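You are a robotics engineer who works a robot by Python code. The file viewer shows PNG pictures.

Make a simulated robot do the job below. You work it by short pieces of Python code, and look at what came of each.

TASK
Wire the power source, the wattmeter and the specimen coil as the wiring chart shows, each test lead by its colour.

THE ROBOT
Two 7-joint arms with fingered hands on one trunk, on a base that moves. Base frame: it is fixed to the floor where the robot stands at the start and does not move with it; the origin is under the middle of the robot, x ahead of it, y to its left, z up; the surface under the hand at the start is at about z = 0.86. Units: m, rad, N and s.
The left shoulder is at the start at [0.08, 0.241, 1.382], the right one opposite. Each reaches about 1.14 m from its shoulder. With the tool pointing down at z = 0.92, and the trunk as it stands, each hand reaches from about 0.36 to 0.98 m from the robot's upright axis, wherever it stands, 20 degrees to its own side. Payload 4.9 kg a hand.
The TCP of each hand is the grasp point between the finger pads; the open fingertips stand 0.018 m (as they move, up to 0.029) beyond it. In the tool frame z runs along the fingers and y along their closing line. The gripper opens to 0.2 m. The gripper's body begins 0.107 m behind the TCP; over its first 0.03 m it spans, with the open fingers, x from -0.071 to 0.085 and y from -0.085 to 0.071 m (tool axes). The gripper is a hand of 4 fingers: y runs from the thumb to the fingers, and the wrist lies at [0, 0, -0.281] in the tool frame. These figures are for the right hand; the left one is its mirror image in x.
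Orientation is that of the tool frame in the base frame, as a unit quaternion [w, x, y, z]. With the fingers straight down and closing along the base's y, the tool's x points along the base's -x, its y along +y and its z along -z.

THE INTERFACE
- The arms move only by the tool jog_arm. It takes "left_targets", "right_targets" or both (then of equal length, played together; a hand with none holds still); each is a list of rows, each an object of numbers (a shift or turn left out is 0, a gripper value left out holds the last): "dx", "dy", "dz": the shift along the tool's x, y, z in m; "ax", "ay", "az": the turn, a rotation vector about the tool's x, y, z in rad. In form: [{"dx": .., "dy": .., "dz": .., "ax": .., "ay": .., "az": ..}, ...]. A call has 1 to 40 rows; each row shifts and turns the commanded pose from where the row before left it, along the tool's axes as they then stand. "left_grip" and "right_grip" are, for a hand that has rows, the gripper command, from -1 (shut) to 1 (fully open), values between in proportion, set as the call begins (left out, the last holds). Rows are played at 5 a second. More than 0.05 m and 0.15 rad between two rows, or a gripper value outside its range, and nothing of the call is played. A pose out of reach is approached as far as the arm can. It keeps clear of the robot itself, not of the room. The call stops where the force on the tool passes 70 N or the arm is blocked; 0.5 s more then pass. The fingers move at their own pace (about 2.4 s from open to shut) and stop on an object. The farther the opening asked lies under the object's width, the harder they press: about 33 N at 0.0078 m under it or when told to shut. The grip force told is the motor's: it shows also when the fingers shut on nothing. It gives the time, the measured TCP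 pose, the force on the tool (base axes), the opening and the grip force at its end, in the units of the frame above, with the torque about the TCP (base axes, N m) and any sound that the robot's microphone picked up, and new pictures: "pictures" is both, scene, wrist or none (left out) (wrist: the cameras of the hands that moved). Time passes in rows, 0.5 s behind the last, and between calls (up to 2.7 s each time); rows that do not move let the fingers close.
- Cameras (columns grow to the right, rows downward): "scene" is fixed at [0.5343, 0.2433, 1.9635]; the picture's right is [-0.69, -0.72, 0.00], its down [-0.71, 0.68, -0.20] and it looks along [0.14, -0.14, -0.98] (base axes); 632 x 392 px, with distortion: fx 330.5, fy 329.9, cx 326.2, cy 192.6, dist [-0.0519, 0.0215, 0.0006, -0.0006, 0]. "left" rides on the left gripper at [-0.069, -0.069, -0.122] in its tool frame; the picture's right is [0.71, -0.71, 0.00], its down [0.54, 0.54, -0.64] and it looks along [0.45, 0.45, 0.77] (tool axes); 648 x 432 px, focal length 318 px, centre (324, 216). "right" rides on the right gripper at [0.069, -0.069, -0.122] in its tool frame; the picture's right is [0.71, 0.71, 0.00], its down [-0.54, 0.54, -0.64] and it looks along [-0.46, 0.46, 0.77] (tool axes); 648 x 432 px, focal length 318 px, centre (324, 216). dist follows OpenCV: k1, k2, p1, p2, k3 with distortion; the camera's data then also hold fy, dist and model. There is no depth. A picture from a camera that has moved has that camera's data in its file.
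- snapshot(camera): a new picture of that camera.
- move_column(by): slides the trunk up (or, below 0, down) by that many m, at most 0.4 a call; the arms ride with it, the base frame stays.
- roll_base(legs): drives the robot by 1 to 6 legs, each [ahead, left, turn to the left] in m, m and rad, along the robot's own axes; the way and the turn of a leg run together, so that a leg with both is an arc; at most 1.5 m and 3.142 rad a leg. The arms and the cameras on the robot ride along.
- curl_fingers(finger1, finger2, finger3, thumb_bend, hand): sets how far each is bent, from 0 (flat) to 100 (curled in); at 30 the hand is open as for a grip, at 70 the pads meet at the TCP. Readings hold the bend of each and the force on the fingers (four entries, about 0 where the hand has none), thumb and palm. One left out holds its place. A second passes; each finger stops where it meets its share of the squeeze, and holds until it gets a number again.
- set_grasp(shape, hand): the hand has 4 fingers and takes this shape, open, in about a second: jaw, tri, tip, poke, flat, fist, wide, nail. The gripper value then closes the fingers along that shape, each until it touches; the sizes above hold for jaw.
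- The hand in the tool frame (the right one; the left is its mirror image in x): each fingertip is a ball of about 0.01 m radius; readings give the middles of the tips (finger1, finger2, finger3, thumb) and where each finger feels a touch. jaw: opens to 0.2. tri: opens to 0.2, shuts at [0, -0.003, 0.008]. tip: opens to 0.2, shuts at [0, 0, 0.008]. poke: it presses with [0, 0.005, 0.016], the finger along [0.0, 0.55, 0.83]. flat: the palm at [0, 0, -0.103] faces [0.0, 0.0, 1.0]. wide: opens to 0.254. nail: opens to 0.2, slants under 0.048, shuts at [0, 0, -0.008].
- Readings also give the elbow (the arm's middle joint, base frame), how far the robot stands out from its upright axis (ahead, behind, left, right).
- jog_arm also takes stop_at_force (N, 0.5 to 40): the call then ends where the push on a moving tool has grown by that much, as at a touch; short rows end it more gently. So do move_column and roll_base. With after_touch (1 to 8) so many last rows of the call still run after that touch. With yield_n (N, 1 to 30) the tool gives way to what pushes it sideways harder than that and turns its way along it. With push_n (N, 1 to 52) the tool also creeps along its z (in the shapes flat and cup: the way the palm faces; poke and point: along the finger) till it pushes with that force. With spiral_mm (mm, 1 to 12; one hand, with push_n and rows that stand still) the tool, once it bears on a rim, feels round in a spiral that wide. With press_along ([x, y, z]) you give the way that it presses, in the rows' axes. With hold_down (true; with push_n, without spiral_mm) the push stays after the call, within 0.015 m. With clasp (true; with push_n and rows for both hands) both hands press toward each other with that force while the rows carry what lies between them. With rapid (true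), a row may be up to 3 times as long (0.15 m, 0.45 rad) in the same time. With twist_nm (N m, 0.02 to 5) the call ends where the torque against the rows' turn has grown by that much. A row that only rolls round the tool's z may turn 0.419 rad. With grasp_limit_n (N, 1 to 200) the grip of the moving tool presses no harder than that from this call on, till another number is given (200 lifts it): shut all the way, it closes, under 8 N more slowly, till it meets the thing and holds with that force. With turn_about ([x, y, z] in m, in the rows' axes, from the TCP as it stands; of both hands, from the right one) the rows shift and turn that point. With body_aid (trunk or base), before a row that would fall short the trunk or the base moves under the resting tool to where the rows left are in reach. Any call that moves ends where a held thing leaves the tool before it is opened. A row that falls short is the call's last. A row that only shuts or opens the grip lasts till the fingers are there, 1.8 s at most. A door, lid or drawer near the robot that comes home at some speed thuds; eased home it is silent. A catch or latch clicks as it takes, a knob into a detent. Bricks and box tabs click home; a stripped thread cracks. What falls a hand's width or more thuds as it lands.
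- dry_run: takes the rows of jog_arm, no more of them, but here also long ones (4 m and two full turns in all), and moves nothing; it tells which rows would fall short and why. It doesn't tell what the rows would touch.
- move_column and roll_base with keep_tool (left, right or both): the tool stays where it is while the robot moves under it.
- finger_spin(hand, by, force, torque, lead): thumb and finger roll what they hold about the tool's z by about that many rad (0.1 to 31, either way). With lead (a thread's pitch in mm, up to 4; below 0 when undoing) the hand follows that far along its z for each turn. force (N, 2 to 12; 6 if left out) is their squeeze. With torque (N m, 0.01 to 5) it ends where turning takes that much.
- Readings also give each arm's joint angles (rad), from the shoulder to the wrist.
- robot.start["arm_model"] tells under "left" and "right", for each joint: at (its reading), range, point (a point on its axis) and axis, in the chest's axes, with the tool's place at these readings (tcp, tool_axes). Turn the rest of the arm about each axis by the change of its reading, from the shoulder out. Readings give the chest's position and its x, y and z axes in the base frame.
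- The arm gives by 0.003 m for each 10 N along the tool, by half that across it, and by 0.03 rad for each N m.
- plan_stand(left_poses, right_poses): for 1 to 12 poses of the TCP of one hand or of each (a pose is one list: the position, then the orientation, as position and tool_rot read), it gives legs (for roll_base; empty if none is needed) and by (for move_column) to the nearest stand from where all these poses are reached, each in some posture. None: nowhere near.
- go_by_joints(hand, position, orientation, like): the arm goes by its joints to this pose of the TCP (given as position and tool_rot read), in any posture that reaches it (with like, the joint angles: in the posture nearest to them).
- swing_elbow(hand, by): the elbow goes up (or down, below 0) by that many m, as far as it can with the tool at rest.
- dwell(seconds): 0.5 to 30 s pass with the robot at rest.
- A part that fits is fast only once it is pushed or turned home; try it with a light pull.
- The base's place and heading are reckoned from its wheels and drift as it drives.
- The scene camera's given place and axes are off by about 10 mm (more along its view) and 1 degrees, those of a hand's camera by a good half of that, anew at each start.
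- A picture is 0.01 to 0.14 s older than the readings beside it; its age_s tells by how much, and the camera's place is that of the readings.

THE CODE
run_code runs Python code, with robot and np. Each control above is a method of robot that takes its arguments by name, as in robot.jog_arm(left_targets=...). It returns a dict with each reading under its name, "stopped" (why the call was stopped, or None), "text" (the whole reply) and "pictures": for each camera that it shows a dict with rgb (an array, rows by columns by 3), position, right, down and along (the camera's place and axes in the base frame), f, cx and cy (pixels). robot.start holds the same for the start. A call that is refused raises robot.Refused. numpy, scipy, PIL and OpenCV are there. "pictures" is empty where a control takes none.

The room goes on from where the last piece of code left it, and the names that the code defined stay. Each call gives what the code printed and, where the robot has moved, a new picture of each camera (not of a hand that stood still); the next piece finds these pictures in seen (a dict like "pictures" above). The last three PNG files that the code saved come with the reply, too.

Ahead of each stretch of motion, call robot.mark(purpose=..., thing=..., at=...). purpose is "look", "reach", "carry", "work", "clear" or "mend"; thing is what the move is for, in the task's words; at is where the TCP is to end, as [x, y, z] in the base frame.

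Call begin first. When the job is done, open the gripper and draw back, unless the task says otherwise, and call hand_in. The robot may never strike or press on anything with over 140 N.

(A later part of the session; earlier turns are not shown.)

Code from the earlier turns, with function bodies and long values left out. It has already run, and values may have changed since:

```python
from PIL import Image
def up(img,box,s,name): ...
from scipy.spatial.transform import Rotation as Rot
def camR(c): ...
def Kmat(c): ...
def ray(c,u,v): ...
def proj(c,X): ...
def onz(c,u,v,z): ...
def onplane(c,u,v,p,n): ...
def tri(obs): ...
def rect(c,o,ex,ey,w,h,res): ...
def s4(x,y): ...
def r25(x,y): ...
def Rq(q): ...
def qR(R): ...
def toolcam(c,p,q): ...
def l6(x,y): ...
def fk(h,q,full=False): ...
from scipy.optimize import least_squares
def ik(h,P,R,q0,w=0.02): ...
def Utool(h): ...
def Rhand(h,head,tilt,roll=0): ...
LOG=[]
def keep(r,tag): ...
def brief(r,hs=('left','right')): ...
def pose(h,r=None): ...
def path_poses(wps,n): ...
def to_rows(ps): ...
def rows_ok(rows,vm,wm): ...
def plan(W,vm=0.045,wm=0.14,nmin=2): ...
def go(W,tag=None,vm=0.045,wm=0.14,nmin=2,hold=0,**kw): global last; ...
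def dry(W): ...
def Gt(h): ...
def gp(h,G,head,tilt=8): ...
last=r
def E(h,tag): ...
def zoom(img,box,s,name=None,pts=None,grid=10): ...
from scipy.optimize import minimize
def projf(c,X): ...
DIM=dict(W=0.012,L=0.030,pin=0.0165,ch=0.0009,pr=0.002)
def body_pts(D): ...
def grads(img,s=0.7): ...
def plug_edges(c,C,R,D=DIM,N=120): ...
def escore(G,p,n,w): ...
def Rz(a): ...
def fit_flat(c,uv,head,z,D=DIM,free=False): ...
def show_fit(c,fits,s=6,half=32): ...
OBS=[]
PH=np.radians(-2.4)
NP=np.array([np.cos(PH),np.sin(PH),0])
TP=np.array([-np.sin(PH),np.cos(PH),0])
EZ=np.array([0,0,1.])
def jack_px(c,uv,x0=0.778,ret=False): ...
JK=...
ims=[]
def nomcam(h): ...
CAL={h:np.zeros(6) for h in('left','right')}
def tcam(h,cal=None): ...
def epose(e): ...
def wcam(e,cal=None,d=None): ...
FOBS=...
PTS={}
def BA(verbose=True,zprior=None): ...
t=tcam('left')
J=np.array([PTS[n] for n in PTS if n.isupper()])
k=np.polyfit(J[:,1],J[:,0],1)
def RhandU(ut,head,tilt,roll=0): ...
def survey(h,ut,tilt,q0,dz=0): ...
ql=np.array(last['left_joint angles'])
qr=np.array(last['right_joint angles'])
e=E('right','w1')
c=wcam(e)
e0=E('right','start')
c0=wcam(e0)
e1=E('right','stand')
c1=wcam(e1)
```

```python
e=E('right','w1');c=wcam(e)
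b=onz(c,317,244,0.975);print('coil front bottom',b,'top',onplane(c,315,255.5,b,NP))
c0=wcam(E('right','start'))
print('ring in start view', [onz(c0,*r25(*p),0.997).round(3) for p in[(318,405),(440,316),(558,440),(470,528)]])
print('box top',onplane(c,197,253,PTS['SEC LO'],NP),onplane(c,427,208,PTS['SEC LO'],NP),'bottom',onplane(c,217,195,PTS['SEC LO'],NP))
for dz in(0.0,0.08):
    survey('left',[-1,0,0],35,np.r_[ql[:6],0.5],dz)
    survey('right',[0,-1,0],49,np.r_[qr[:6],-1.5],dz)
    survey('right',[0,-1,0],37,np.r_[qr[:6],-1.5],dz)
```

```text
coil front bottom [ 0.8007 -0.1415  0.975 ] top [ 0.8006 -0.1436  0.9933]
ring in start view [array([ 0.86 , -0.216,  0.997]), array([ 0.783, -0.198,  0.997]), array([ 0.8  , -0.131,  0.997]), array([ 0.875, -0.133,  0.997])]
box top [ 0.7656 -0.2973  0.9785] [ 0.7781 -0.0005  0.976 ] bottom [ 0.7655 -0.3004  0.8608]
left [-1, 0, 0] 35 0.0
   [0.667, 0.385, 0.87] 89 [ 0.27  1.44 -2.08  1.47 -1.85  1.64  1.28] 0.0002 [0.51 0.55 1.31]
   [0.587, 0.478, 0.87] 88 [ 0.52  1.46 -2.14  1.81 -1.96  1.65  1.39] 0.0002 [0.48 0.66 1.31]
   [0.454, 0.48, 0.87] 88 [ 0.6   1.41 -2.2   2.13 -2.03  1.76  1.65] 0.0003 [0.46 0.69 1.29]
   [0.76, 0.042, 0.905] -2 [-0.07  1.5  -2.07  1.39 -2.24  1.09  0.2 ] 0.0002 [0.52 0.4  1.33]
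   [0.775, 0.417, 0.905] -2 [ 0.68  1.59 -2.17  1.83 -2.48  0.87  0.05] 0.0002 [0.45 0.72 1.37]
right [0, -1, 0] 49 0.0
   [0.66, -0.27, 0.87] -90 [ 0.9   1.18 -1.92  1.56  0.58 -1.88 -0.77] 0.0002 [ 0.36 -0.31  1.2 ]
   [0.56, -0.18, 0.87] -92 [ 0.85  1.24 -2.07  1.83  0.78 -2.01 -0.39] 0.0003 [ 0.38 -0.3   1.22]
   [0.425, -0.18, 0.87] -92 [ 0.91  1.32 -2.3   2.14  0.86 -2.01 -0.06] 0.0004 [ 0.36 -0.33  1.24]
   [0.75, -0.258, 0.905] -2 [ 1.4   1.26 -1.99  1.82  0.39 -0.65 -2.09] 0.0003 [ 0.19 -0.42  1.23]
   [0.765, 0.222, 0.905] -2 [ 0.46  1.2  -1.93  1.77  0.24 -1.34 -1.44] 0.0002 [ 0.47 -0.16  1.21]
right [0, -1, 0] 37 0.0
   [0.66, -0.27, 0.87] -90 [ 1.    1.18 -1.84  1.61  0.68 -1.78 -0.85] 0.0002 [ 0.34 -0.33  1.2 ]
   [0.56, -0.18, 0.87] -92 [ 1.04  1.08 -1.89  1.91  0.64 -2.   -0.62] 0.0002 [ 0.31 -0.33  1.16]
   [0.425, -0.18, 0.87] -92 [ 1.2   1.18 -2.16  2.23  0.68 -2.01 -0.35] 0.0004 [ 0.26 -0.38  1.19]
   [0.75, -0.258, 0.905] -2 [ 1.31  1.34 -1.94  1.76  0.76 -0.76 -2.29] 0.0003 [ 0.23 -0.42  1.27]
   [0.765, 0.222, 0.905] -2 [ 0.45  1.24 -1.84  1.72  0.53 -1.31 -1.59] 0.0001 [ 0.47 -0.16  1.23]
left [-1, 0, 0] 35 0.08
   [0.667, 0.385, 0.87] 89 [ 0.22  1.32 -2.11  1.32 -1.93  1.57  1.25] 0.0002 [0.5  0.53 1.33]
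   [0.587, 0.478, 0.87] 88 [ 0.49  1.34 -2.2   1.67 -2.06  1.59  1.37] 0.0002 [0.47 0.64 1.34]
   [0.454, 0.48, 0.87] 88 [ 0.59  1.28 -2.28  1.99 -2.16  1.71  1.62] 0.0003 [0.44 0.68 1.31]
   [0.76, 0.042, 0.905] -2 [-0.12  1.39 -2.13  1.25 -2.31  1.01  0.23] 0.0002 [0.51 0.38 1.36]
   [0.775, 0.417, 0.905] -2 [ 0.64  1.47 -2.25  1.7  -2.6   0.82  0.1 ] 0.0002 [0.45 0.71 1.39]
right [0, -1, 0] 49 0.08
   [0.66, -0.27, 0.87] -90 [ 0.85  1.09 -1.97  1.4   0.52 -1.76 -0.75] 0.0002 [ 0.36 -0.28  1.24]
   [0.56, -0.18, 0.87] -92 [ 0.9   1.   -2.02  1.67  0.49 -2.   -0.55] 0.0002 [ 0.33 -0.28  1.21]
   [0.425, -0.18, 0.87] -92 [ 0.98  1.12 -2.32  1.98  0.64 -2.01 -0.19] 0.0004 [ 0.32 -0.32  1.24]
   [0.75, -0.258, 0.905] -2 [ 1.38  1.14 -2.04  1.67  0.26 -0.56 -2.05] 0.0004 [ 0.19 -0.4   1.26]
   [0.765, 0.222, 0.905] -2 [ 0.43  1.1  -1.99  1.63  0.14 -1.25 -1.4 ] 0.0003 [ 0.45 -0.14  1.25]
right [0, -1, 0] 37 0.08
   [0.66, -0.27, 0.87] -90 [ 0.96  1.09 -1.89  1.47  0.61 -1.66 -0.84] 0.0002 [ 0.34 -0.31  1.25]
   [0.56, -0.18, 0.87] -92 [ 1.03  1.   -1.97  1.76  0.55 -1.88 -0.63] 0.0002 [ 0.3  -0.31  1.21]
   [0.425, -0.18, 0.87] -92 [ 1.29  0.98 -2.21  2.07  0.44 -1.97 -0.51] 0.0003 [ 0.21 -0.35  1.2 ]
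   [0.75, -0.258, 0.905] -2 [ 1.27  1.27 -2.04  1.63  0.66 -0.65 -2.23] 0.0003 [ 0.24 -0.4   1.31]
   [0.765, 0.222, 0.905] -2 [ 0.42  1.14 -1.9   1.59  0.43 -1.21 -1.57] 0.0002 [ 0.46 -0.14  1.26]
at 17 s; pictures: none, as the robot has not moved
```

```python
robot.mark(purpose="reach",thing="blue test lead",at=[0.66,0.385,0.93])
r=robot.curl_fingers(hand='left',finger1=0,finger3=100,thumb_bend=58); brief(r,['left'])
r=robot.curl_fingers(hand='right',finger2=100,finger1=58,thumb_bend=0); brief(r,['right'])
r=robot.move_column(by=0.08); last=r; brief(r)
UT={'left':[-1,0,0],'right':[0,-1,0]}
GT={'left':np.array([0,0,0.003]),'right':np.array([0,0,0.003])}
def gp(h,G,head,tilt,roll=0):
    R=RhandU(UT[h],head,tilt,roll); return (np.array(G,float)-R@GT[h],R)
W=dict(left=[gp('left',[0.645,0.385,1.03],40,20),gp('left',[0.662,0.38,0.925],89,35)],right=[gp('right',[0.635,-0.25,1.02],-140,28),gp('right',[0.655,-0.268,0.925],-90.5,48)])
dry(W)
```

```text
t 17.8 stopped None base [0.0028, 0.2303, 0.002] chest [0.0057, 0.23, 1.383]
left {'position': [0.645, 0.3669, 0.9791], 'tool_rot': [-0.027, 0.388, 0.919, 0.065], 'ft_force': [-1.1, 0.2, -0.6], 'mean force': [-0.17, -0.05, 0.01], 'moment': [0.0, 0.03, -0.01], 'opening': 0.133, 'finger_force': 0.0, 'shape': 'fingers', 'bend': [4.0, 61.0, 84.0, 56.0], 'finger forces': [0.0, 0.1, 0.0, 0.1, 0.1, 0.1], 'fingertips': [[-0.1402, -0.0003, -0.0096], [0.0007, 0.0331, 0.0074], [-0.0129, 0.0001, -0.0222], [0.0, -0.0452, 0.0093]], 'joint angles': [0.59, 1.606, -1.881, 1.831, -1.67, 1.393, -1.114], 'elbow': [0.4716, 0.6867, 1.3854]}
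t 19.1 stopped None base [0.0028, 0.2303, 0.002] chest [0.0057, 0.23, 1.383]
right {'position': [0.6317, -0.2372, 0.9789], 'tool_rot': [0.064, 0.924, 0.376, -0.027], 'ft_force': [-0.7, 0.1, 0.7], 'mean force': [-0.2, 0.04, 0.1], 'moment': [0.02, -0.05, 0.0], 'opening': 0.1485, 'finger_force': 0.0, 'shape': 'fingers', 'bend': [43.0, 85.0, 61.0, 0.0], 'finger forces': [0.1, 0.1, 0.0, 0.0, 0.0, 0.1], 'fingertips': [[0.0768, -0.0001, 0.0142], [0.0006, -0.0163, -0.0241], [-0.033, -0.0007, 0.0089], [0.0001, -0.142, -0.0132]], 'joint angles': [1.223, 1.325, -1.641, 1.833, 1.197, -1.646, 1.412], 'elbow': [0.2656, -0.4028, 1.2736]}
t 20.6 stopped None base [0.0028, 0.2303, 0.002] chest [0.0057, 0.2291, 1.4612]
left {'position': [0.6452, 0.3682, 1.0567], 'tool_rot': [-0.026, 0.389, 0.919, 0.065], 'ft_force': [-0.4, 0.7, 0.0], 'moment': [0.01, 0.0, 0.03], 'opening': 0.132, 'finger_force': 0.0, 'shape': 'fingers', 'bend': [4.0, 61.0, 100.0, 57.0], 'finger forces': [0.0, 0.0, 0.0, 0.0, 0.1, 0.0], 'fingertips': [[-0.1402, -0.0003, -0.0096], [0.0007, 0.0331, 0.0074], [-0.0263, 0.0004, -0.0568], [-0.0008, -0.0415, 0.0079]], 'joint angles': [0.592, 1.606, -1.878, 1.833, -1.67, 1.396, -1.115], 'elbow': [0.4734, 0.6905, 1.4652]}
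right {'position': [0.6314, -0.237, 1.0582], 'tool_rot': [0.064, 0.924, 0.376, -0.027], 'ft_force': [0.8, -0.7, 0.2], 'moment': [0.01, 0.0, 0.02], 'opening': 0.1342, 'finger_force': 0.0, 'shape': 'fingers', 'bend': [57.0, 100.0, 61.0, 0.0], 'finger forces': [0.1, 0.0, 0.1, 0.1, 0.0, 0.0], 'fingertips': [[0.0428, 0.0001, 0.0087], [-0.0003, -0.0255, -0.0586], [-0.033, -0.0007, 0.0089], [0.0001, -0.142, -0.0132]], 'joint angles': [1.222, 1.339, -1.648, 1.833, 1.21, -1.637, 1.415], 'elbow': [0.2659, -0.4052, 1.3542]}
21 every row is in reach
left fingertips at the last pose, as now bent (base frame): [[0.664, 0.487, 1.018], [0.63, 0.384, 0.923], [0.662, 0.367, 0.991], [0.705, 0.382, 0.923]]
right fingertips at the last pose, as now bent (base frame): [[0.613, -0.272, 0.923], [0.655, -0.24, 0.987], [0.688, -0.273, 0.923], [0.653, -0.351, 1.043]]
at 21 s; pictures: scene, right, left
```

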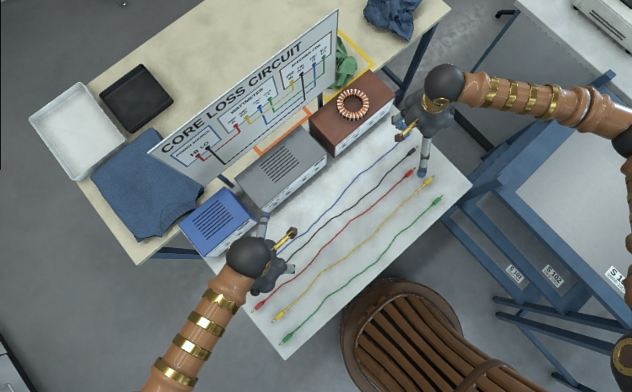

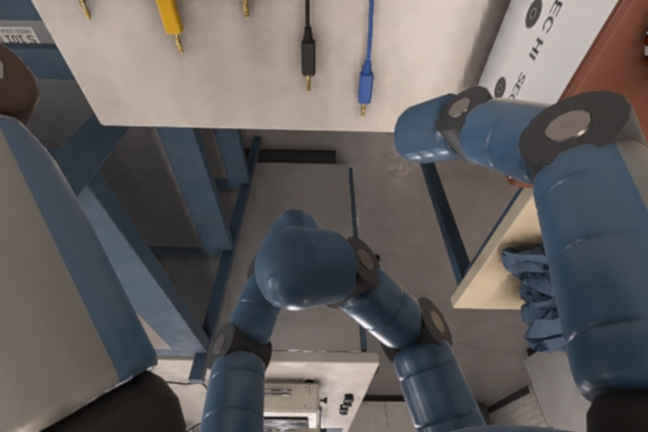

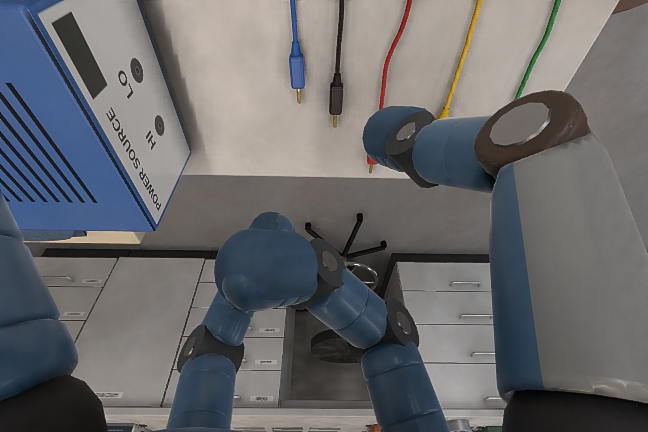

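```python
def keep_seen(tag,hs=('left','right')):
    for h in hs:
        if h in seen: LOG.append(dict(h=h,c=seen[h],p=np.array(last[h+'_position']),q=last[h+'_tool_rot'],tag=tag,tips=np.array(last[h+'_fingertips'])))
keep_seen('raised')
r=robot.curl_fingers(hand='left',finger2=64,thumb_bend=64)
r=robot.curl_fingers(hand='right',finger1=64,finger3=64); last=r
W=dict(left=[gp('left',[0.645,0.385,1.03],40,20),gp('left',[0.665,0.378,0.91],89,35)],right=[gp('right',[0.635,-0.25,1.02],-140,28),gp('right',[0.657,-0.266,0.91],-90.5,48)])
r=go(W,tag='pre_blue',hold=1); brief(r)
```

```text
t 27.7 stopped None base [0.0028, 0.2303, 0.002] chest [0.0083, 0.2282, 1.463]
left {'position': [0.6658, 0.3772, 0.9129], 'tool_rot': [0.216, -0.668, 0.682, 0.206], 'ft_force': [0.5, 0.1, 0.1], 'moment': [-0.03, -0.03, 0.01], 'opening': 0.1279, 'finger_force': 0.1, 'shape': 'fingers', 'bend': [4.0, 64.0, 100.0, 64.0], 'finger forces': [0.1, 0.0, 0.0, 0.0, 0.0, 0.0], 'fingertips': [[-0.1402, -0.0003, -0.0096], [0.0007, 0.0248, 0.0075], [-0.0263, 0.0004, -0.0568], [0.0006, -0.0233, 0.0065]], 'joint angles': [0.309, 1.255, -1.925, 1.429, -2.068, 1.759, 1.237], 'elbow': [0.4918, 0.5667, 1.3125]}
right {'position': [0.6573, -0.2633, 0.9111], 'tool_rot': [-0.003, 0.008, 0.915, -0.404], 'ft_force': [0.6, 0.1, 0.6], 'moment': [0.0, 0.01, 0.02], 'opening': 0.1305, 'finger_force': 0.1, 'shape': 'fingers', 'bend': [64.0, 100.0, 64.0, 0.0], 'finger forces': [0.0, 0.1, 0.0, 0.0, 0.0, 0.0], 'fingertips': [[0.0256, 0.0, 0.0083], [-0.0003, -0.0255, -0.0586], [-0.0253, 0.0004, 0.0082], [0.0001, -0.142, -0.0132]], 'joint angles': [0.738, 1.408, -2.239, 1.525, 0.929, -1.616, -0.492], 'elbow': [0.4247, -0.2791, 1.364]}
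   > left joints allow a turn about the tool's z of: [4.189, -1.92]
   > right joints allow a turn about the tool's z of: [4.538, -2.618]
at 28 s; pictures: scene, right, left
```

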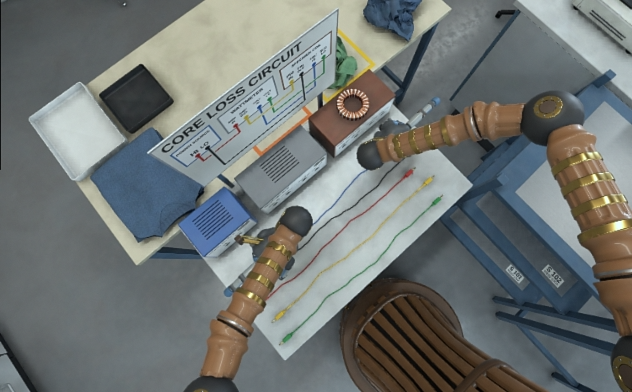

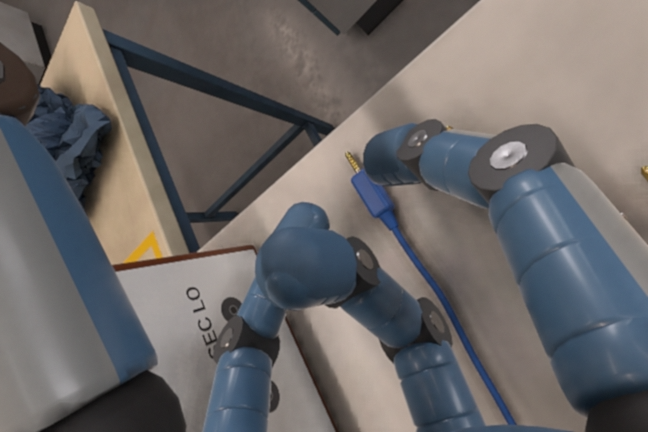

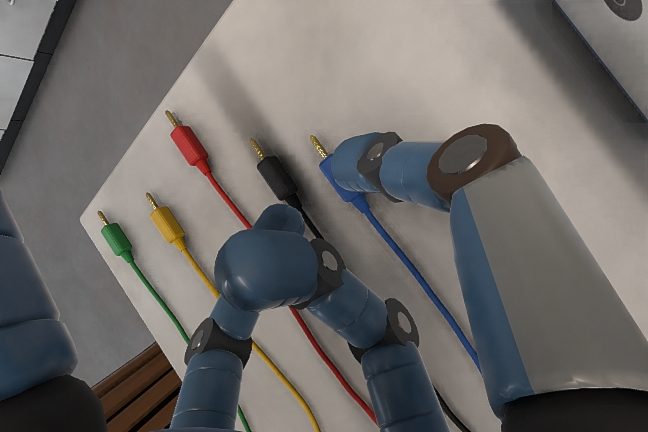

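```python
HEAD={n:np.radians(88 if n[-1]=='L' else -91.5) for n in PTS if not n.isupper()}
def add_plugs(h,tag,names):
    e=E(h,tag);c=wcam(e);fs=[]
    for n in names:
        u0=projf(c,PTS[n])[0];C,hd,sc=fit_flat(c,u0,HEAD[n],PTS[n][2]);u=projf(c,C)[0]
        print(h,tag,n,C,round(np.degrees(hd),1),'dpx',(u-u0).round(2),round(sc,1));OBS.append((e,n,u,0.4));fs.append((C,Rz(hd)))
    return show_fit(c,fs,s=3,half=40)
def add_jacks(h,tag,names):
    e=E(h,tag);c=wcam(e);out=[]
    for n in names:
        u0=projf(c,PTS[n])[0];x0=PTS[n][0]+(0.1-PTS[n][1])*np.tan(-PH);u,rad,im=jack_px(c,u0,x0,ret=True)
        print(h,tag,n,u.round(1),'dpx',(u-u0).round(2),round(rad,4))
        if 0.0078<rad<0.0092 and np.linalg.norm(u-u0)<5: OBS.append((e,n,u,0.3))
        else: print('   dropped')
PH=np.radians(-2.26); NP=np.array([np.cos(PH),np.sin(PH),0]); TP=np.array([-np.sin(PH),np.cos(PH),0])
ims=add_plugs('left','raised',['blueL','blackL'])+add_plugs('right','raised',['blueR','blackR'])+add_plugs('left','pre_blue',['redL','blackL','yellowL','greenL'])+add_plugs('right','pre_blue',['blueR'])
add_jacks('left','raised',['LO','HI'])
while len(ims)%5: ims.append(ims[0]*0)
Image.fromarray(np.vstack([np.hstack(ims[i:i+5]) for i in range(0,len(ims),5)])).save('a.png')
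BA()
```

```text
left raised blueL [0.6674 0.3869 0.8657] 89.1 dpx [-0.18  0.29] 43.3
left raised blackL [0.6313 0.4146 0.8657] 87.3 dpx [-0.24  0.43] 55.9
right raised blueR [ 0.6587 -0.2719  0.8657] -90.2 dpx [-0.57 -1.87] 34.6
right raised blackR [ 0.6056 -0.2441  0.8657] -92.3 dpx [-0.34 -2.  ] 44.4
left pre_blue redL [0.5887 0.4781 0.8657] 87.6 dpx [ 1.25 -0.89] 43.8
left pre_blue blackL [0.6322 0.4138 0.8657] 87.9 dpx [ 1.42 -0.57] 30.5
left pre_blue yellowL [0.5225 0.4515 0.8657] 88.1 dpx [ 1.05 -1.53] 28.3
left pre_blue greenL [0.4568 0.4791 0.8657] 87.5 dpx [ 1.58 -1.15] 47.7
right pre_blue blueR [ 0.6578 -0.273   0.8657] -90.3 dpx [ 2.66 -0.45] 19.4
left raised LO [136.6  70.3] dpx [-0.14  0.61] 0.0089
left raised HI [159.2 125.2] dpx [-0.15  0.55] 0.0089
rms px 0.085 max 0.32 base [0.0009 0.0004 0.0005]
[[ 0.0051  0.0005  0.0061  0.0002  0.0037 -0.0011]
 [-0.0095 -0.0029  0.0051 -0.0022  0.01    0.0017]]
[[0.0008 0.0007 0.0013 0.0034 0.0024 0.0023]
 [0.0006 0.0005 0.0008 0.0019 0.0016 0.0013]]
AMP IN [0.7868 0.2224 0.9033] [0.8267 0.8475 1.4578]
AMP OUT [0.7845 0.1674 0.9033] [0.8191 0.7063 1.4556]
HI [0.7949 0.4176 0.9033] [0.8633 1.165  1.4482]
LO [0.7928 0.3675 0.9033] [0.8575 0.9586 1.4445]
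PRI IN [ 0.7745 -0.0777  0.9033] [0.8898 0.4771 1.4619]
PRI OUT [ 0.7722 -0.1328  0.9033] [0.9017 0.5383 1.461 ]
SEC HI [ 0.7693 -0.2029  0.9033] [0.9285 0.609  1.4546]
SEC LO [ 0.7671 -0.2579  0.9033] [0.8916 0.8046 1.4181]
VOLT HI [0.7816 0.0973 0.9033] [0.8197 0.553  1.4529]
VOLT LO [0.7793 0.0424 0.9033] [0.8288 0.4673 1.4512]
blackL [0.6316 0.4145 0.8649] [0.4613 0.674  1.2973]
blackR [ 0.6055 -0.2456  0.8649] [0.4483 0.637  1.2983]
blueL [0.6677 0.3869 0.8648] [0.4602 0.6672 1.3   ]
blueR [ 0.6589 -0.2735  0.8649] [0.4842 0.6738 1.3047]
greenL [0.4546 0.4804 0.8649] [0.7846 0.8471 1.2977]
redL [0.5878 0.4791 0.8648] [0.5499 0.7317 1.2984]
redR [ 0.5584 -0.1811  0.8649] [0.5522 0.7216 1.3044]
yellowL [0.521  0.4522 0.8648] [0.6177 0.7421 1.2967]
yellowR [ 0.4939 -0.2088  0.8649] [0.7987 0.7004 1.3044]
[0.0005 0.0006 0.0004 0.0007 0.0009 0.0004]
at 28 s; pictures: a.png
```

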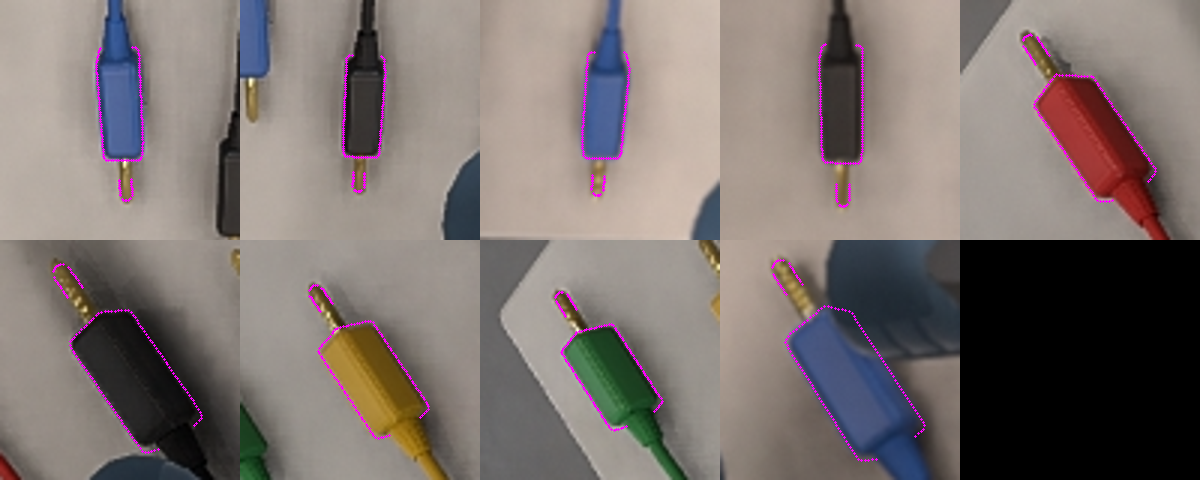

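```python
views=[('left','pre_blue',['redL','yellowL','greenL']),('left','hover_blue',['blueL','blackL','yellowL','greenL']),('left','raised',['blackL','blueL']),('right','hover_blue',['blackR','blueR'])]
V=[]
for h,tag,ns in views:
    c=wcam(E(h,tag));G=grads(c['rgb'],0.6)
    for n in ns: V.append((c,G,n))
def tot(D):
    s=0
    for c,G,n in V:
        f=lambda x:-escore(G,*plug_edges(c,PTS[n]+[x[0]*1e-3,x[1]*1e-3,0],Rz(HEAD[n]+x[2]*0.03),D))
        s-=minimize(f,np.zeros(3),method='Nelder-Mead',options=dict(initial_simplex=np.vstack([np.zeros(3),np.eye(3)*0.3]),xatol=0.03,fatol=0.03)).fun
    return s/len(V)
HEAD.update(blueL=np.radians(89.2),blueR=np.radians(-90.3),blackL=np.radians(87.6),blackR=np.radians(-92.1))
D=dict(DIM)
for it in range(2):
    for k,vals in dict(W=[.0105,.011,.0115,.012,.0125],ch=[.0004,.0008,.0012,.0016,.002],L=[.029,.0295,.030,.0305,.031],pin=[.0155,.016,.0165,.017,.0175,.018],pr=[.0017,.002,.0023]).items():
        sc=[tot({**D,k:v}) for v in vals];D[k]=vals[int(np.argmax(sc))];print(k,np.round(sc,1),D[k])
zoom(E('left','pre_blue')['c']['rgb'],(150,100,320,220),8,'a.png',None,20)
```

```text
W [35.9 40.4 44.1 43.8 40.2] 0.0115
ch [42.2 43.9 44.1 42.6 40.1] 0.0012
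L [44.3 44.4 44.1 43.5 42.6] 0.0295
pin [43.2 43.8 44.4 44.9 45.  44.7] 0.0175
pr [44.6 45.  44.7] 0.002
W [36.  39.8 45.  47.1 44.7] 0.012
ch [41.6 44.8 47.1 47.2 44.5] 0.0016
L [47.  47.2 46.8 46.1 45.1] 0.0295
pin [45.3 45.9 46.6 47.  47.2 46.9] 0.0175
pr [46.7 47.2 46.9] 0.002
at 28 s; pictures: a.png
```

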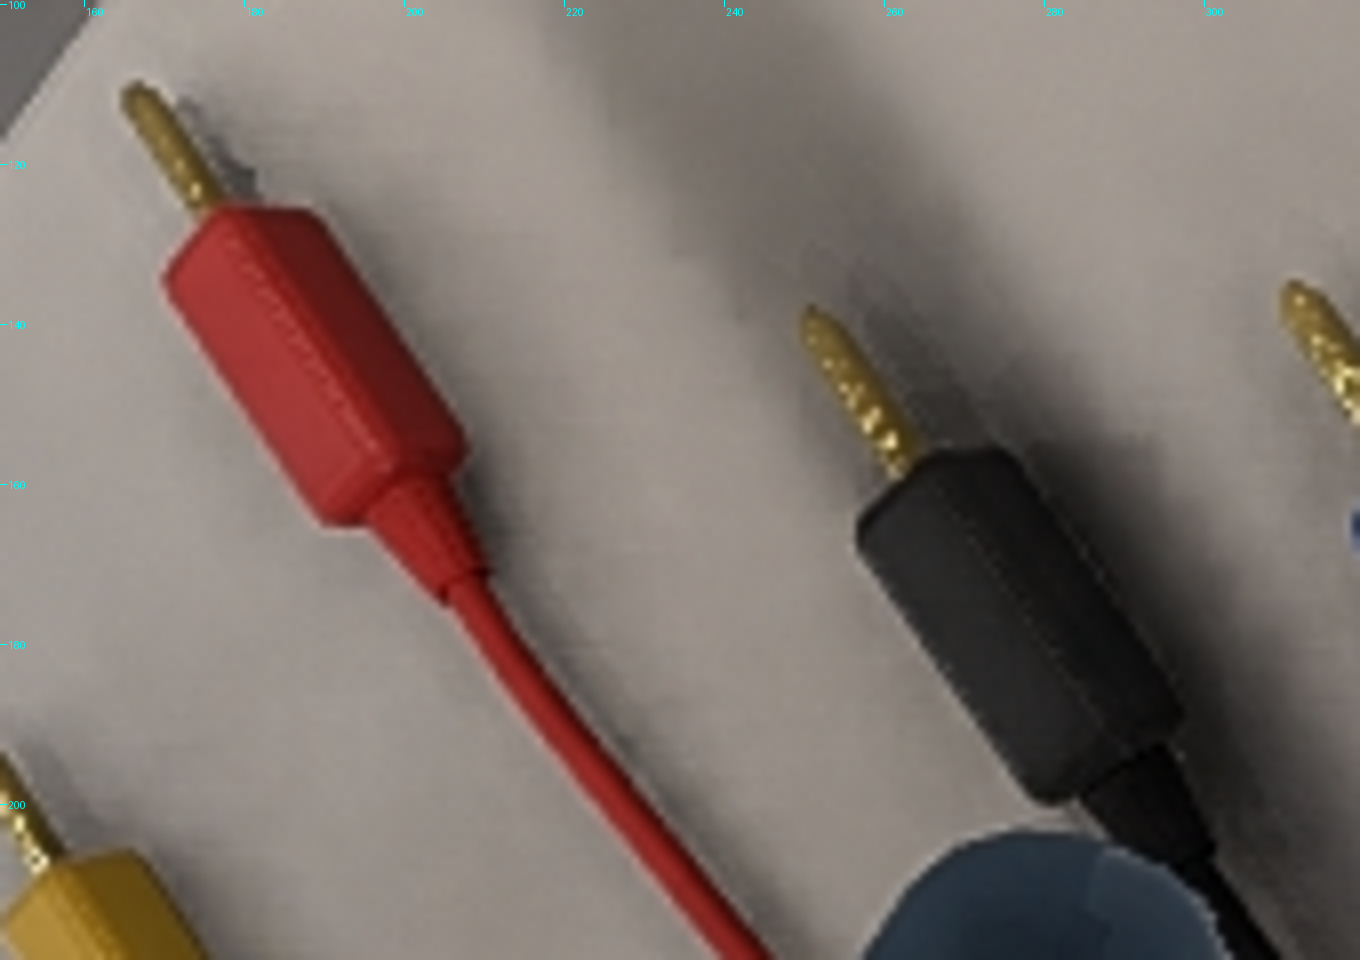

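```python
DIM.update(W=0.012,ch=0.0014,L=0.0297,pin=0.0176)
GT={'left':np.array([0.0003,0.0003,0.0075]),'right':np.array([0,0,0.008])}
BEST={}
def setbest(e):
    p,R=epose(e);d=e.get('d',np.zeros(6));BEST[e['h']]=(p+d[:3],Rot.from_rotvec(d[3:]).as_matrix()@R)
def pose(h,r=None):
    if h in BEST: return BEST[h]
    r=r or last; return np.array(r[h+'_position']),Rq(r[h+'_tool_rot'])
def go(W,tag=None,vm=0.045,wm=0.14,nmin=2,hold=0,**kw):
    global last
    out=plan(W,vm,wm,nmin)
    r=robot.jog_arm(**{h+'_targets':v+[{'dx':0}]*hold for h,v in out.items()},pictures='wrist' if tag else 'none',**kw); last=r
    for h in W: BEST.pop(h,None)
    if tag:
        keep(r,tag)
        for h in W: setbest(E(h,tag))
    return r
def line(h,vec,step=0.003,hold=0,tag=None,**kw):
    global last
    p,R=pose(h);n=max(1,int(np.ceil(np.linalg.norm(vec)/step)));d=R.T@np.array(vec,float)/n
    r=robot.jog_arm(**{h+'_targets':[dict(dx=float(d[0]),dy=float(d[1]),dz=float(d[2]))]*n+[{'dx':0}]*hold},pictures='wrist' if tag else 'none',**kw);last=r;BEST.pop(h,None)
    if tag: keep(r,tag);setbest(E(h,tag))
    return r
def Gnow(h): p,R=pose(h);return p+R@GT[h]
def short(r,h):
    print(h,'t',r['time_s'],'stop:',r['stopped'],'G',Gnow(h),'F',r[h+'_ft_force'],r.get(h+'_mean force'),'M',r[h+'_moment'],'bend',r[h+'_bend'],'ff',r[h+'_finger forces'],r[h+'_finger_force'])
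    print('    tips',r[h+'_fingertips'])
    for l in r['text'].split('\n'):
        if not l.startswith(('left_','right_','time_s','trunk','robot x','stands','chest','left joints','right joints')): print('   >',l)
for h in('left','right'): setbest(E(h,'pre_blue'))
TILT={'left':35,'right':48}
def graspG(n,z,s=-0.0035): return np.r_[(PTS[n]+s*Rz(HEAD[n])[:,0])[:2],z]
robot.mark(purpose="reach",thing="blue test lead",at=list(map(float,graspG('blueL',0.87))))
r=go({h:[gp(h,graspG(n,0.877),np.degrees(HEAD[n]),TILT[h])] for h,n in(('left','blueL'),('right','blueR'))},vm=0.015,tag='astride_blue')
for h in('left','right'): short(r,h)
ims=[]
for h,n in(('left','blueL'),('right','blueR')):
    e=E(h,'astride_blue');c=wcam(e);ims+=show_fit(c,[(PTS[n],Rz(HEAD[n]))],s=6,half=55);print(graspG(n,0.877))
Image.fromarray(np.hstack(ims)).save('a.png')
```

```text
left t 29.0 stop: None G [0.668  0.383  0.8773] F [1.2, -0.3, -0.6] None M [-0.03, 0.05, 0.02] bend [4.0, 64.0, 100.0, 64.0] ff [0.0, 0.0, 0.1, 0.1, 0.1, 0.1] 0.0
    tips [[-0.1402, -0.0003, -0.0096], [0.0007, 0.0248, 0.0075], [-0.0263, 0.0004, -0.0568], [0.0006, -0.0233, 0.0065]]
right t 29.0 stop: None G [ 0.6584 -0.2701  0.878 ] F [0.3, -0.1, -1.0] None M [0.0, 0.01, -0.01] bend [64.0, 100.0, 64.0, 0.0] ff [0.1, 0.0, 0.0, 0.0, 0.0, 0.0] 0.1
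    tips [[0.0256, 0.0, 0.0083], [-0.0003, -0.0255, -0.0586], [-0.0253, 0.0004, 0.0082], [0.0001, -0.142, -0.0132]]
[0.6677 0.3834 0.877 ]
[ 0.6589 -0.27    0.877 ]
at 29 s; pictures: scene, right, left, a.png
```

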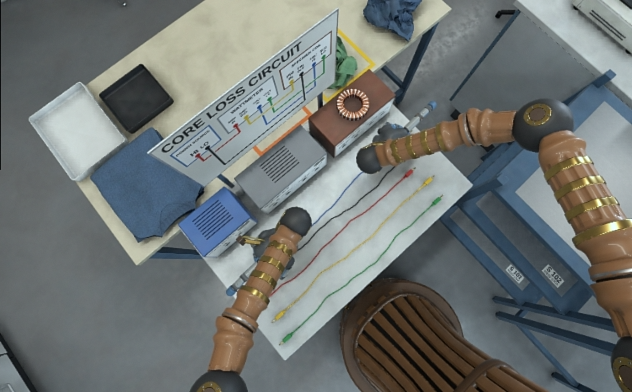

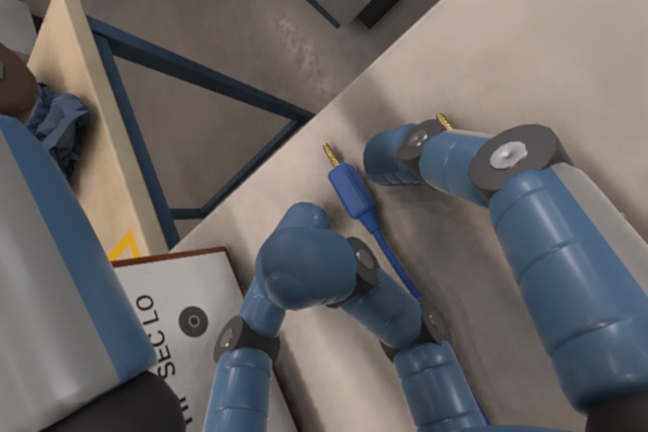

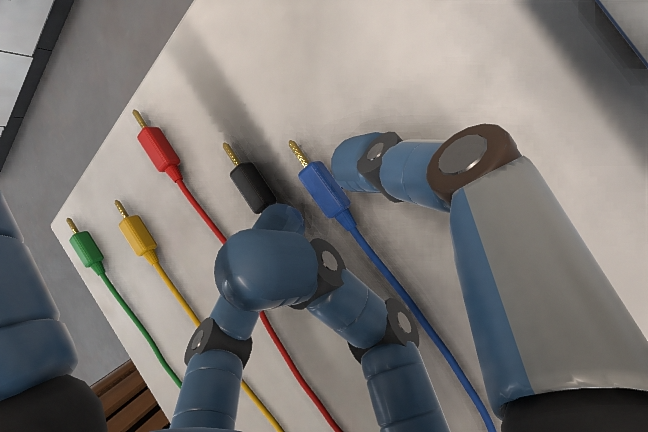

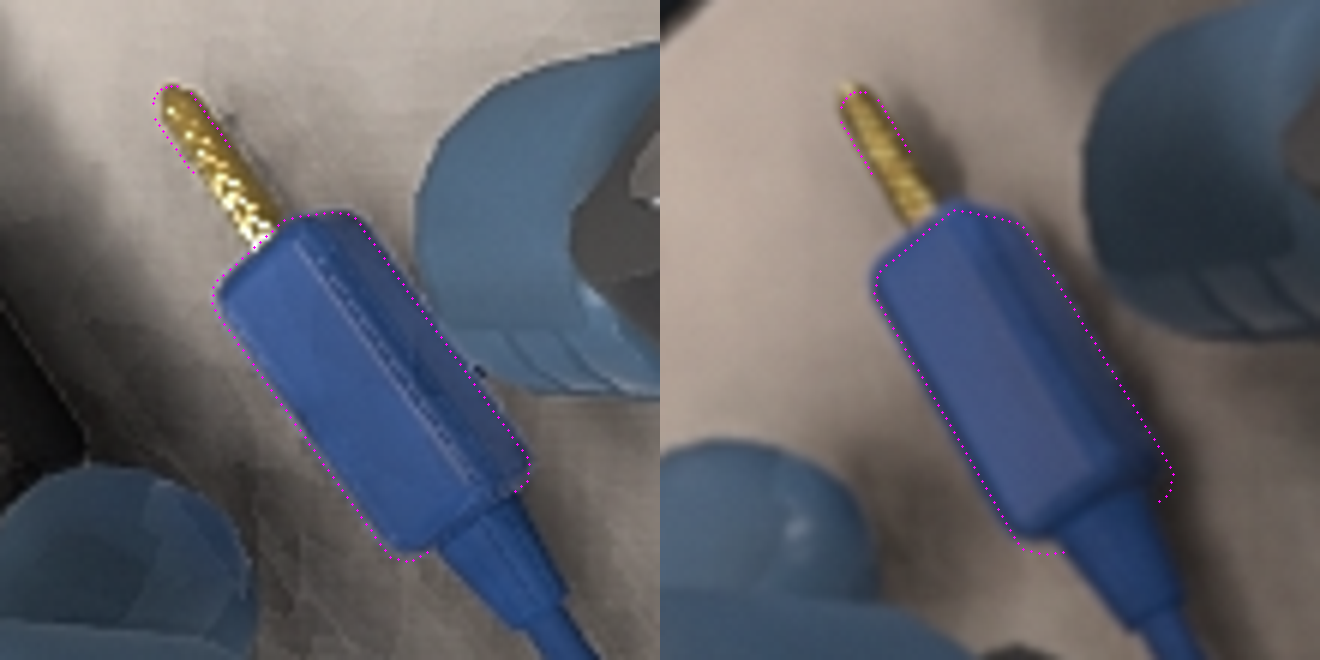

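```python
ims=add_plugs('left','astride_blue',['blueL','redL','yellowL','greenL'])+add_plugs('right','astride_blue',['blueR'])
add_jacks('right','astride_blue',['SEC LO'])
PINCH={'left':('finger2','thumb_bend'),'right':('finger1','finger3')}
def pinch(h,b):
    global last
    r=robot.curl_fingers(hand=h,**{k:b for k in PINCH[h]});last=r;return r
r=line('left',[0,0,-0.012],step=0.002,stop_at_force=3,hold=2); short(r,'left')
r=line('right',[0,0,-0.013],step=0.002,stop_at_force=3,hold=2); short(r,'right')
```

```text
left astride_blue blueL [0.6682 0.3866 0.8648] 89.2 dpx [ 0.92 -0.01] 32.9
left astride_blue redL [0.5883 0.4789 0.8648] 87.7 dpx [ 0.55 -0.15] 60.8
left astride_blue yellowL [0.5216 0.4515 0.8648] 88.6 dpx [0.83 0.26] 41.6
left astride_blue greenL [0.4548 0.48   0.8649] 87.7 dpx [0.39 0.29] 68.9
right astride_blue blueR [ 0.6591 -0.2746  0.8649] -90.8 dpx [-1.41 -1.44] 23.4
right astride_blue SEC LO [193.5 321.1] dpx [-1.29 -0.2 ] 0.0089
left t 30.3 stop: stopped in row 4 (left hand): the force on the tool changed by as much as was asked; the commanded pose now lies on the row's line, as far along as the tool got G [0.6661 0.3846 0.8728] F [-0.5, 0.1, 2.9] None M [0.01, 0.04, 0.0] bend [4.0, 64.0, 100.0, 65.0] ff [0.0, 2.6, 0.1, 0.0, 0.0, 0.1] 1.4
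    tips [[-0.1402, -0.0003, -0.0096], [0.0002, 0.024, 0.0083], [-0.0263, 0.0004, -0.0568], [-0.0004, -0.0189, 0.0035]]
   > stopped in row 4 (left hand): the force on the tool changed by as much as was asked; the commanded pose now lies on the row's line, as far along as the tool got
right t 32.1 stop: stopped in row 6 (right hand): the force on the tool changed by as much as was asked; the commanded pose now lies on the row's line, as far along as the tool got G [ 0.6587 -0.2705  0.8726] F [-0.5, -1.5, 5.6] None M [-0.05, 0.07, 0.0] bend [64.0, 100.0, 64.0, 0.0] ff [3.1, 0.0, 2.2, 0.1, 0.0, 0.0] 2.5
    tips [[0.0243, 0.0007, 0.0082], [-0.0003, -0.0255, -0.0586], [-0.0237, 0.001, 0.0079], [0.0001, -0.142, -0.0132]]
   > stopped in row 6 (right hand): the force on the tool changed by as much as was asked; the commanded pose now lies on the row's line, as far along as the tool got
at 32 s; pictures: scene, right, left
```

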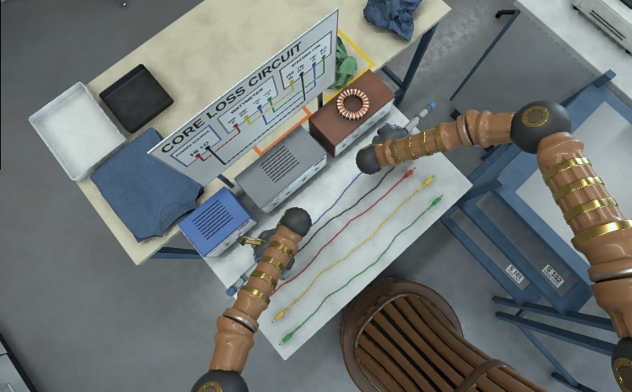

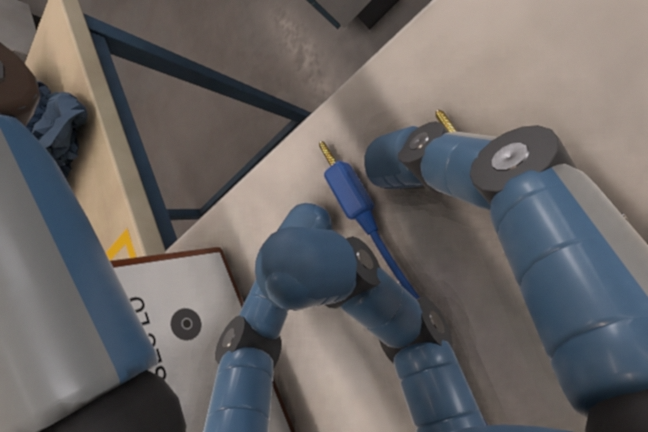

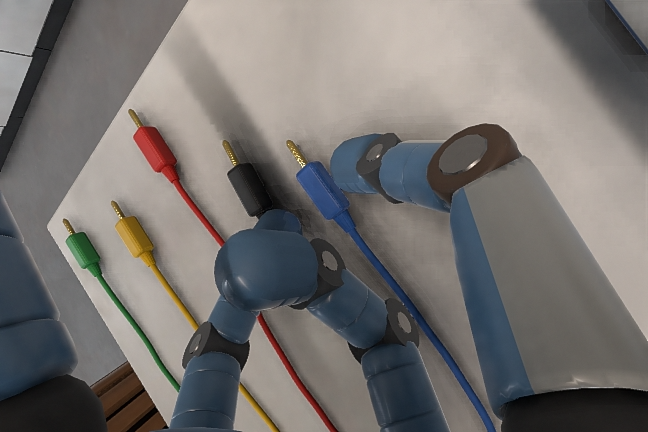

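```python
keep_seen('touch_blue')
ims=[]
for h in('left','right'):
    e=E(h,'touch_blue');c=wcam(e);t=tcam(h)
    ims.append(np.array(zoom(c['rgb'],(220,120,420,260) if h=='left' else (250,120,450,260),4,None,projf(t,e['tips']),20)))
    e=E(h,'astride_blue')
    ims.append(np.array(zoom(e['c']['rgb'],(220,120,420,260) if h=='left' else (250,120,450,260),4,None,projf(t,e['tips']),20)))
Image.fromarray(np.vstack([np.hstack(ims[:2]),np.hstack(ims[2:])])).save('a.png')
print(last['text'])
```

```text
time_s: 32.1
left_position: [0.667, 0.3798, 0.8803]
left_tool_rot: [0.214, -0.669, 0.679, 0.214]
left_ft_force: [-0.5, -0.1, 1.8]
left_moment: [0.04, 0.04, 0.0]
left_opening: 0.1275
left_finger_force: 1.0
left_shape: fingers
left_bend: [4.0, 63.0, 100.0, 64.0]
left_finger forces: [0.0, 1.3, 0.1, 0.0, 0.0, 0.1]
left_fingertips: [[-0.1402, -0.0003, -0.0096], [0.0031, 0.0281, 0.0057], [-0.0263, 0.0004, -0.0568], [0.0002, -0.0233, 0.0057]]
left_touch: [-, [0.0101, 0.0261, 0.0176], -, -]
left_joint angles: [0.281, 1.218, -1.948, 1.347, -2.08, 1.719, 1.218]
left_elbow: [0.4892, 0.5528, 1.2973]
right_position: [0.6587, -0.2645, 0.8779]
right_tool_rot: [0.002, 0.002, 0.913, -0.408]
right_ft_force: [-0.5, -1.5, 5.6]
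right_moment: [-0.05, 0.07, 0.0]
right_opening: 0.1313
right_finger_force: 2.5
right_shape: fingers
right_bend: [64.0, 100.0, 64.0, 0.0]
right_finger forces: [3.1, 0.0, 2.2, 0.1, 0.0, 0.0]
right_fingertips: [[0.0243, 0.0007, 0.0082], [-0.0003, -0.0255, -0.0586], [-0.0237, 0.001, 0.0079], [0.0001, -0.142, -0.0132]]
right_touch: [[0.0224, 0.0068, 0.0187], -, [-0.0221, 0.0076, 0.0191], -]
right_joint angles: [0.716, 1.351, -2.262, 1.454, 0.885, -1.583, -0.499]
right_elbow: [0.4269, -0.2696, 1.3393]
right joints allow a turn about the tool's z of: [4.538, -2.618]
trunk travel left (down, up): [-0.481, 0.359]
robot x, y, heading: [0.0028, 0.2303, -0.0]
stands out: [0.761, 0.3, 0.404, 0.592]
chest position: [0.007, 0.2293, 1.464]
chest axes: [[1.0, -0.0009, -0.0048], [0.0009, 1.0, 0.001], [0.0048, -0.001, 1.0]]
stopped in row 6 (right hand): the force on the tool changed by as much as was asked; the commanded pose now lies on the row's line, as far along as the tool got
at 32 s; pictures: a.png
```

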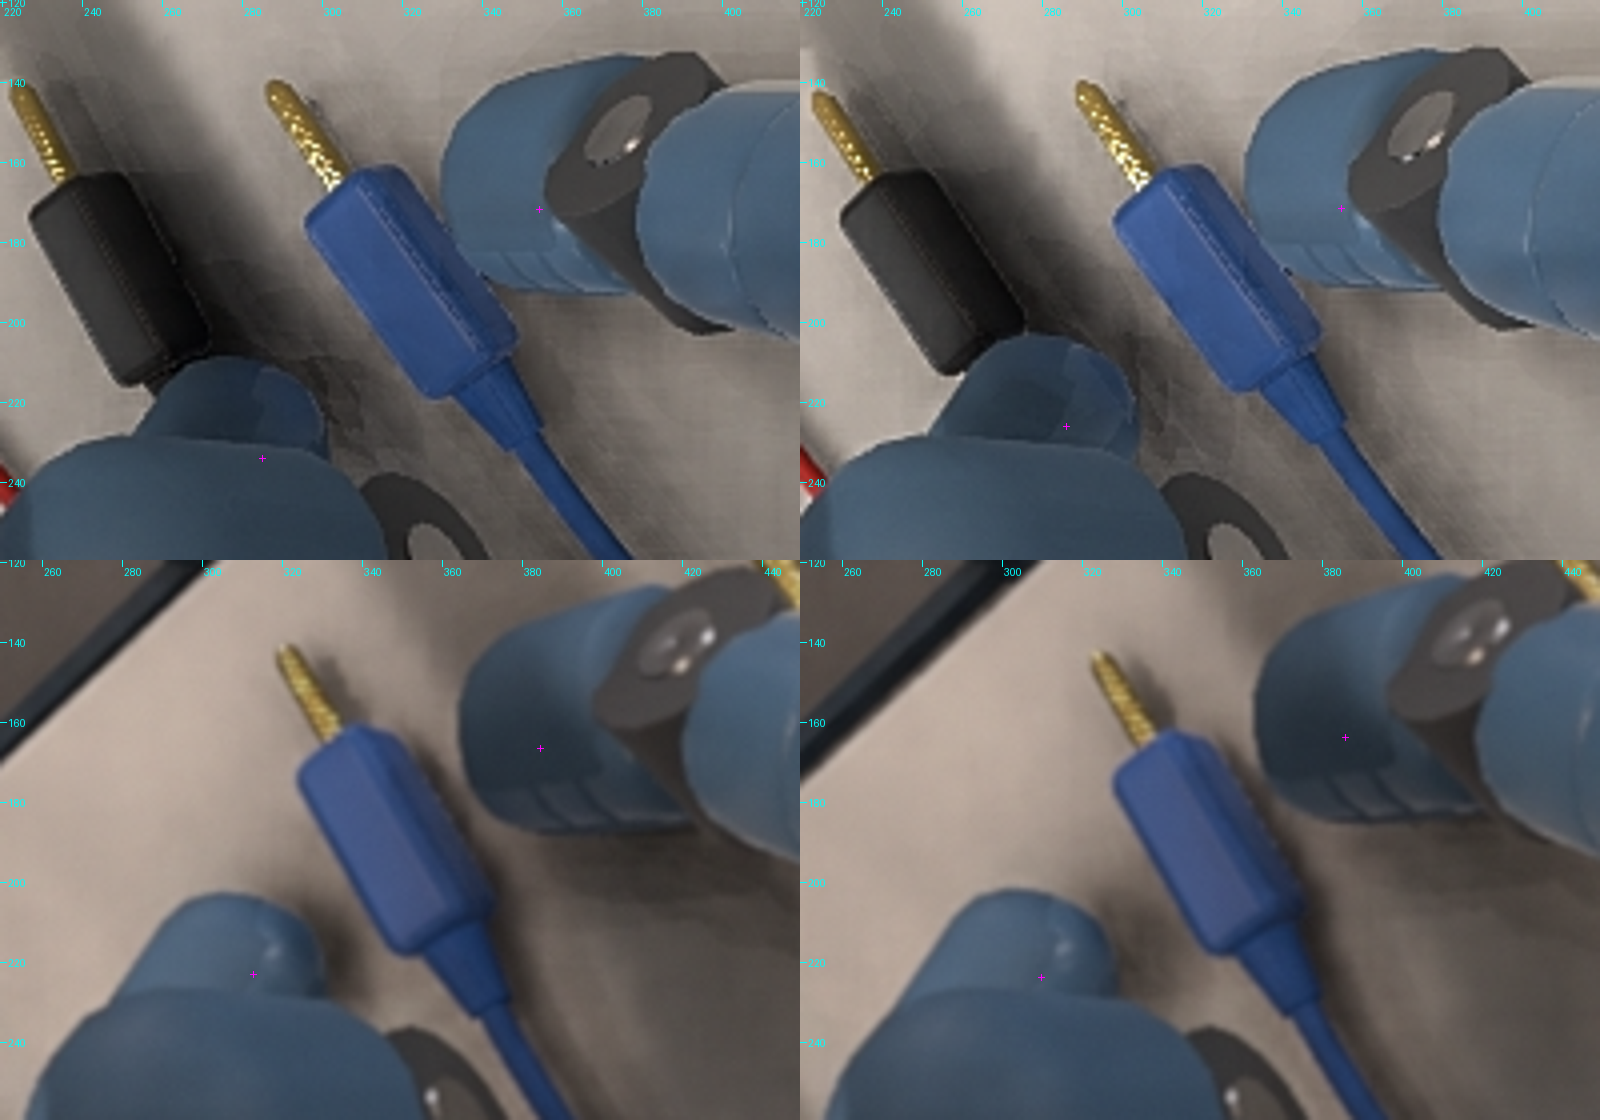

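```python
def short(r,h):
    print(h,'t',r['time_s'],'stop:',(r['stopped'] or '')[:60],'G',Gnow(h),'F',r[h+'_ft_force'],r.get(h+'_mean force'),'M',r[h+'_moment'],'bend',r[h+'_bend'],'ff',r[h+'_finger forces'],r[h+'_finger_force'])
    print('    tips',r[h+'_fingertips'],'touch',r.get(h+'_touch'))
    for l in r['text'].split('\n'):
        if not l.startswith(('left_','right_','time_s','trunk','robot x','stands','chest','left joints','right joints','stopped in row')): print('   >',l)
r=pinch('right',71); short(r,'right')
r=pinch('left',65.5); short(r,'left'); short(r,'right')
r=line('left',[0.0005,0,-0.006],step=0.0015,stop_at_force=3,hold=2); short(r,'left'); short(r,'right')
```

```text
right t 33.5 stop:  G [ 0.66   -0.2677  0.8723] F [1.1, -0.6, 5.6] [0.42, 0.15, 3.93] M [-0.06, -0.01, 0.04] bend [66.0, 100.0, 69.0, 0.0] ff [9.1, 0.0, 9.3, 0.0, 0.0, 0.0] 9.1
    tips [[0.0178, -0.0007, 0.0105], [-0.0003, -0.0255, -0.0586], [-0.0103, -0.0005, 0.0089], [0.0001, -0.142, -0.0132]] touch [[0.0116, 0.001, 0.012], None, [-0.0055, 0.0012, 0.0126], None]
left t 34.5 stop:  G [0.667  0.385  0.8738] F [0.8, -0.1, 0.6] [-0.04, 0.44, -0.08] M [0.04, 0.03, -0.02] bend [4.0, 65.0, 100.0, 66.0] ff [0.0, 0.0, 0.0, 0.0, 0.0, 0.0] 0.2
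    tips [[-0.1402, -0.0003, -0.0096], [0.0004, 0.0226, 0.0078], [-0.0263, 0.0004, -0.0568], [-0.0002, -0.0199, 0.0065]] touch None
right t 34.5 stop:  G [ 0.66   -0.268   0.8725] F [0.8, 0.3, 6.1] [1.21, -0.18, 5.67] M [-0.08, -0.01, 0.02] bend [66.0, 100.0, 70.0, 0.0] ff [8.8, 0.0, 9.8, 0.0, 0.0, 0.0] 9.4
    tips [[0.0192, -0.0014, 0.01], [-0.0003, -0.0255, -0.0586], [-0.0095, 0.0013, 0.0081], [0.0001, -0.142, -0.0132]] touch [[0.0137, 0.0006, 0.0117], None, [-0.0035, 0.0027, 0.0119], None]
left t 35.8 stop: stopped in row 4 (left hand): the force on the tool changed  G [0.6668 0.3852 0.8735] F [0.4, 1.1, 2.6] None M [0.05, 0.0, -0.05] bend [4.0, 65.0, 100.0, 65.0] ff [0.0, 2.6, 0.0, 0.0, 0.1, 0.1] 0.6
    tips [[-0.1402, -0.0003, -0.0096], [0.0012, 0.0217, 0.0074], [-0.0263, 0.0004, -0.0568], [0.0003, -0.0181, 0.0039]] touch [None, [0.0073, 0.0201, 0.0179], None, None]
right t 35.8 stop: stopped in row 4 (left hand): the force on the tool changed  G [ 0.66   -0.2703  0.8746] F [0.3, -0.5, 3.2] None M [-0.05, 0.0, -0.04] bend [65.0, 100.0, 71.0, 0.0] ff [7.2, 0.0, 8.2, 0.0, 0.1, 0.1] 8.0
    tips [[0.0203, 0.0001, 0.0118], [-0.0003, -0.0255, -0.0586], [-0.0087, 0.0032, 0.0066], [0.0001, -0.142, -0.0132]] touch [[0.0141, 0.0017, 0.0104], None, [-0.0029, 0.0032, 0.0122], None]
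at 36 s; pictures: scene
```

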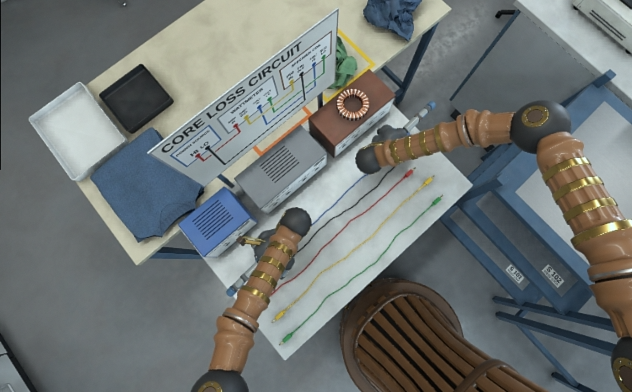

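```python
def snap(h,tag):
    c=robot.snapshot(camera=h)['pictures'][h]
    LOG.append(dict(h=h,c=c,p=np.array(last[h+'_position']),q=last[h+'_tool_rot'],tag=tag,tips=np.array(last[h+'_fingertips'])));return LOG[-1]
def zhand(e,s=5):
    return np.array(zoom(e['c']['rgb'],(245,115,405,255) if e['h']=='left' else (270,115,430,255),s,None,projf(tcam(e['h']),e['tips']),20))
Image.fromarray(np.hstack([zhand(snap(h,'closing_blue')) for h in('left','right')])).save('a.png')
```

```text
at 36 s; pictures: a.png
```

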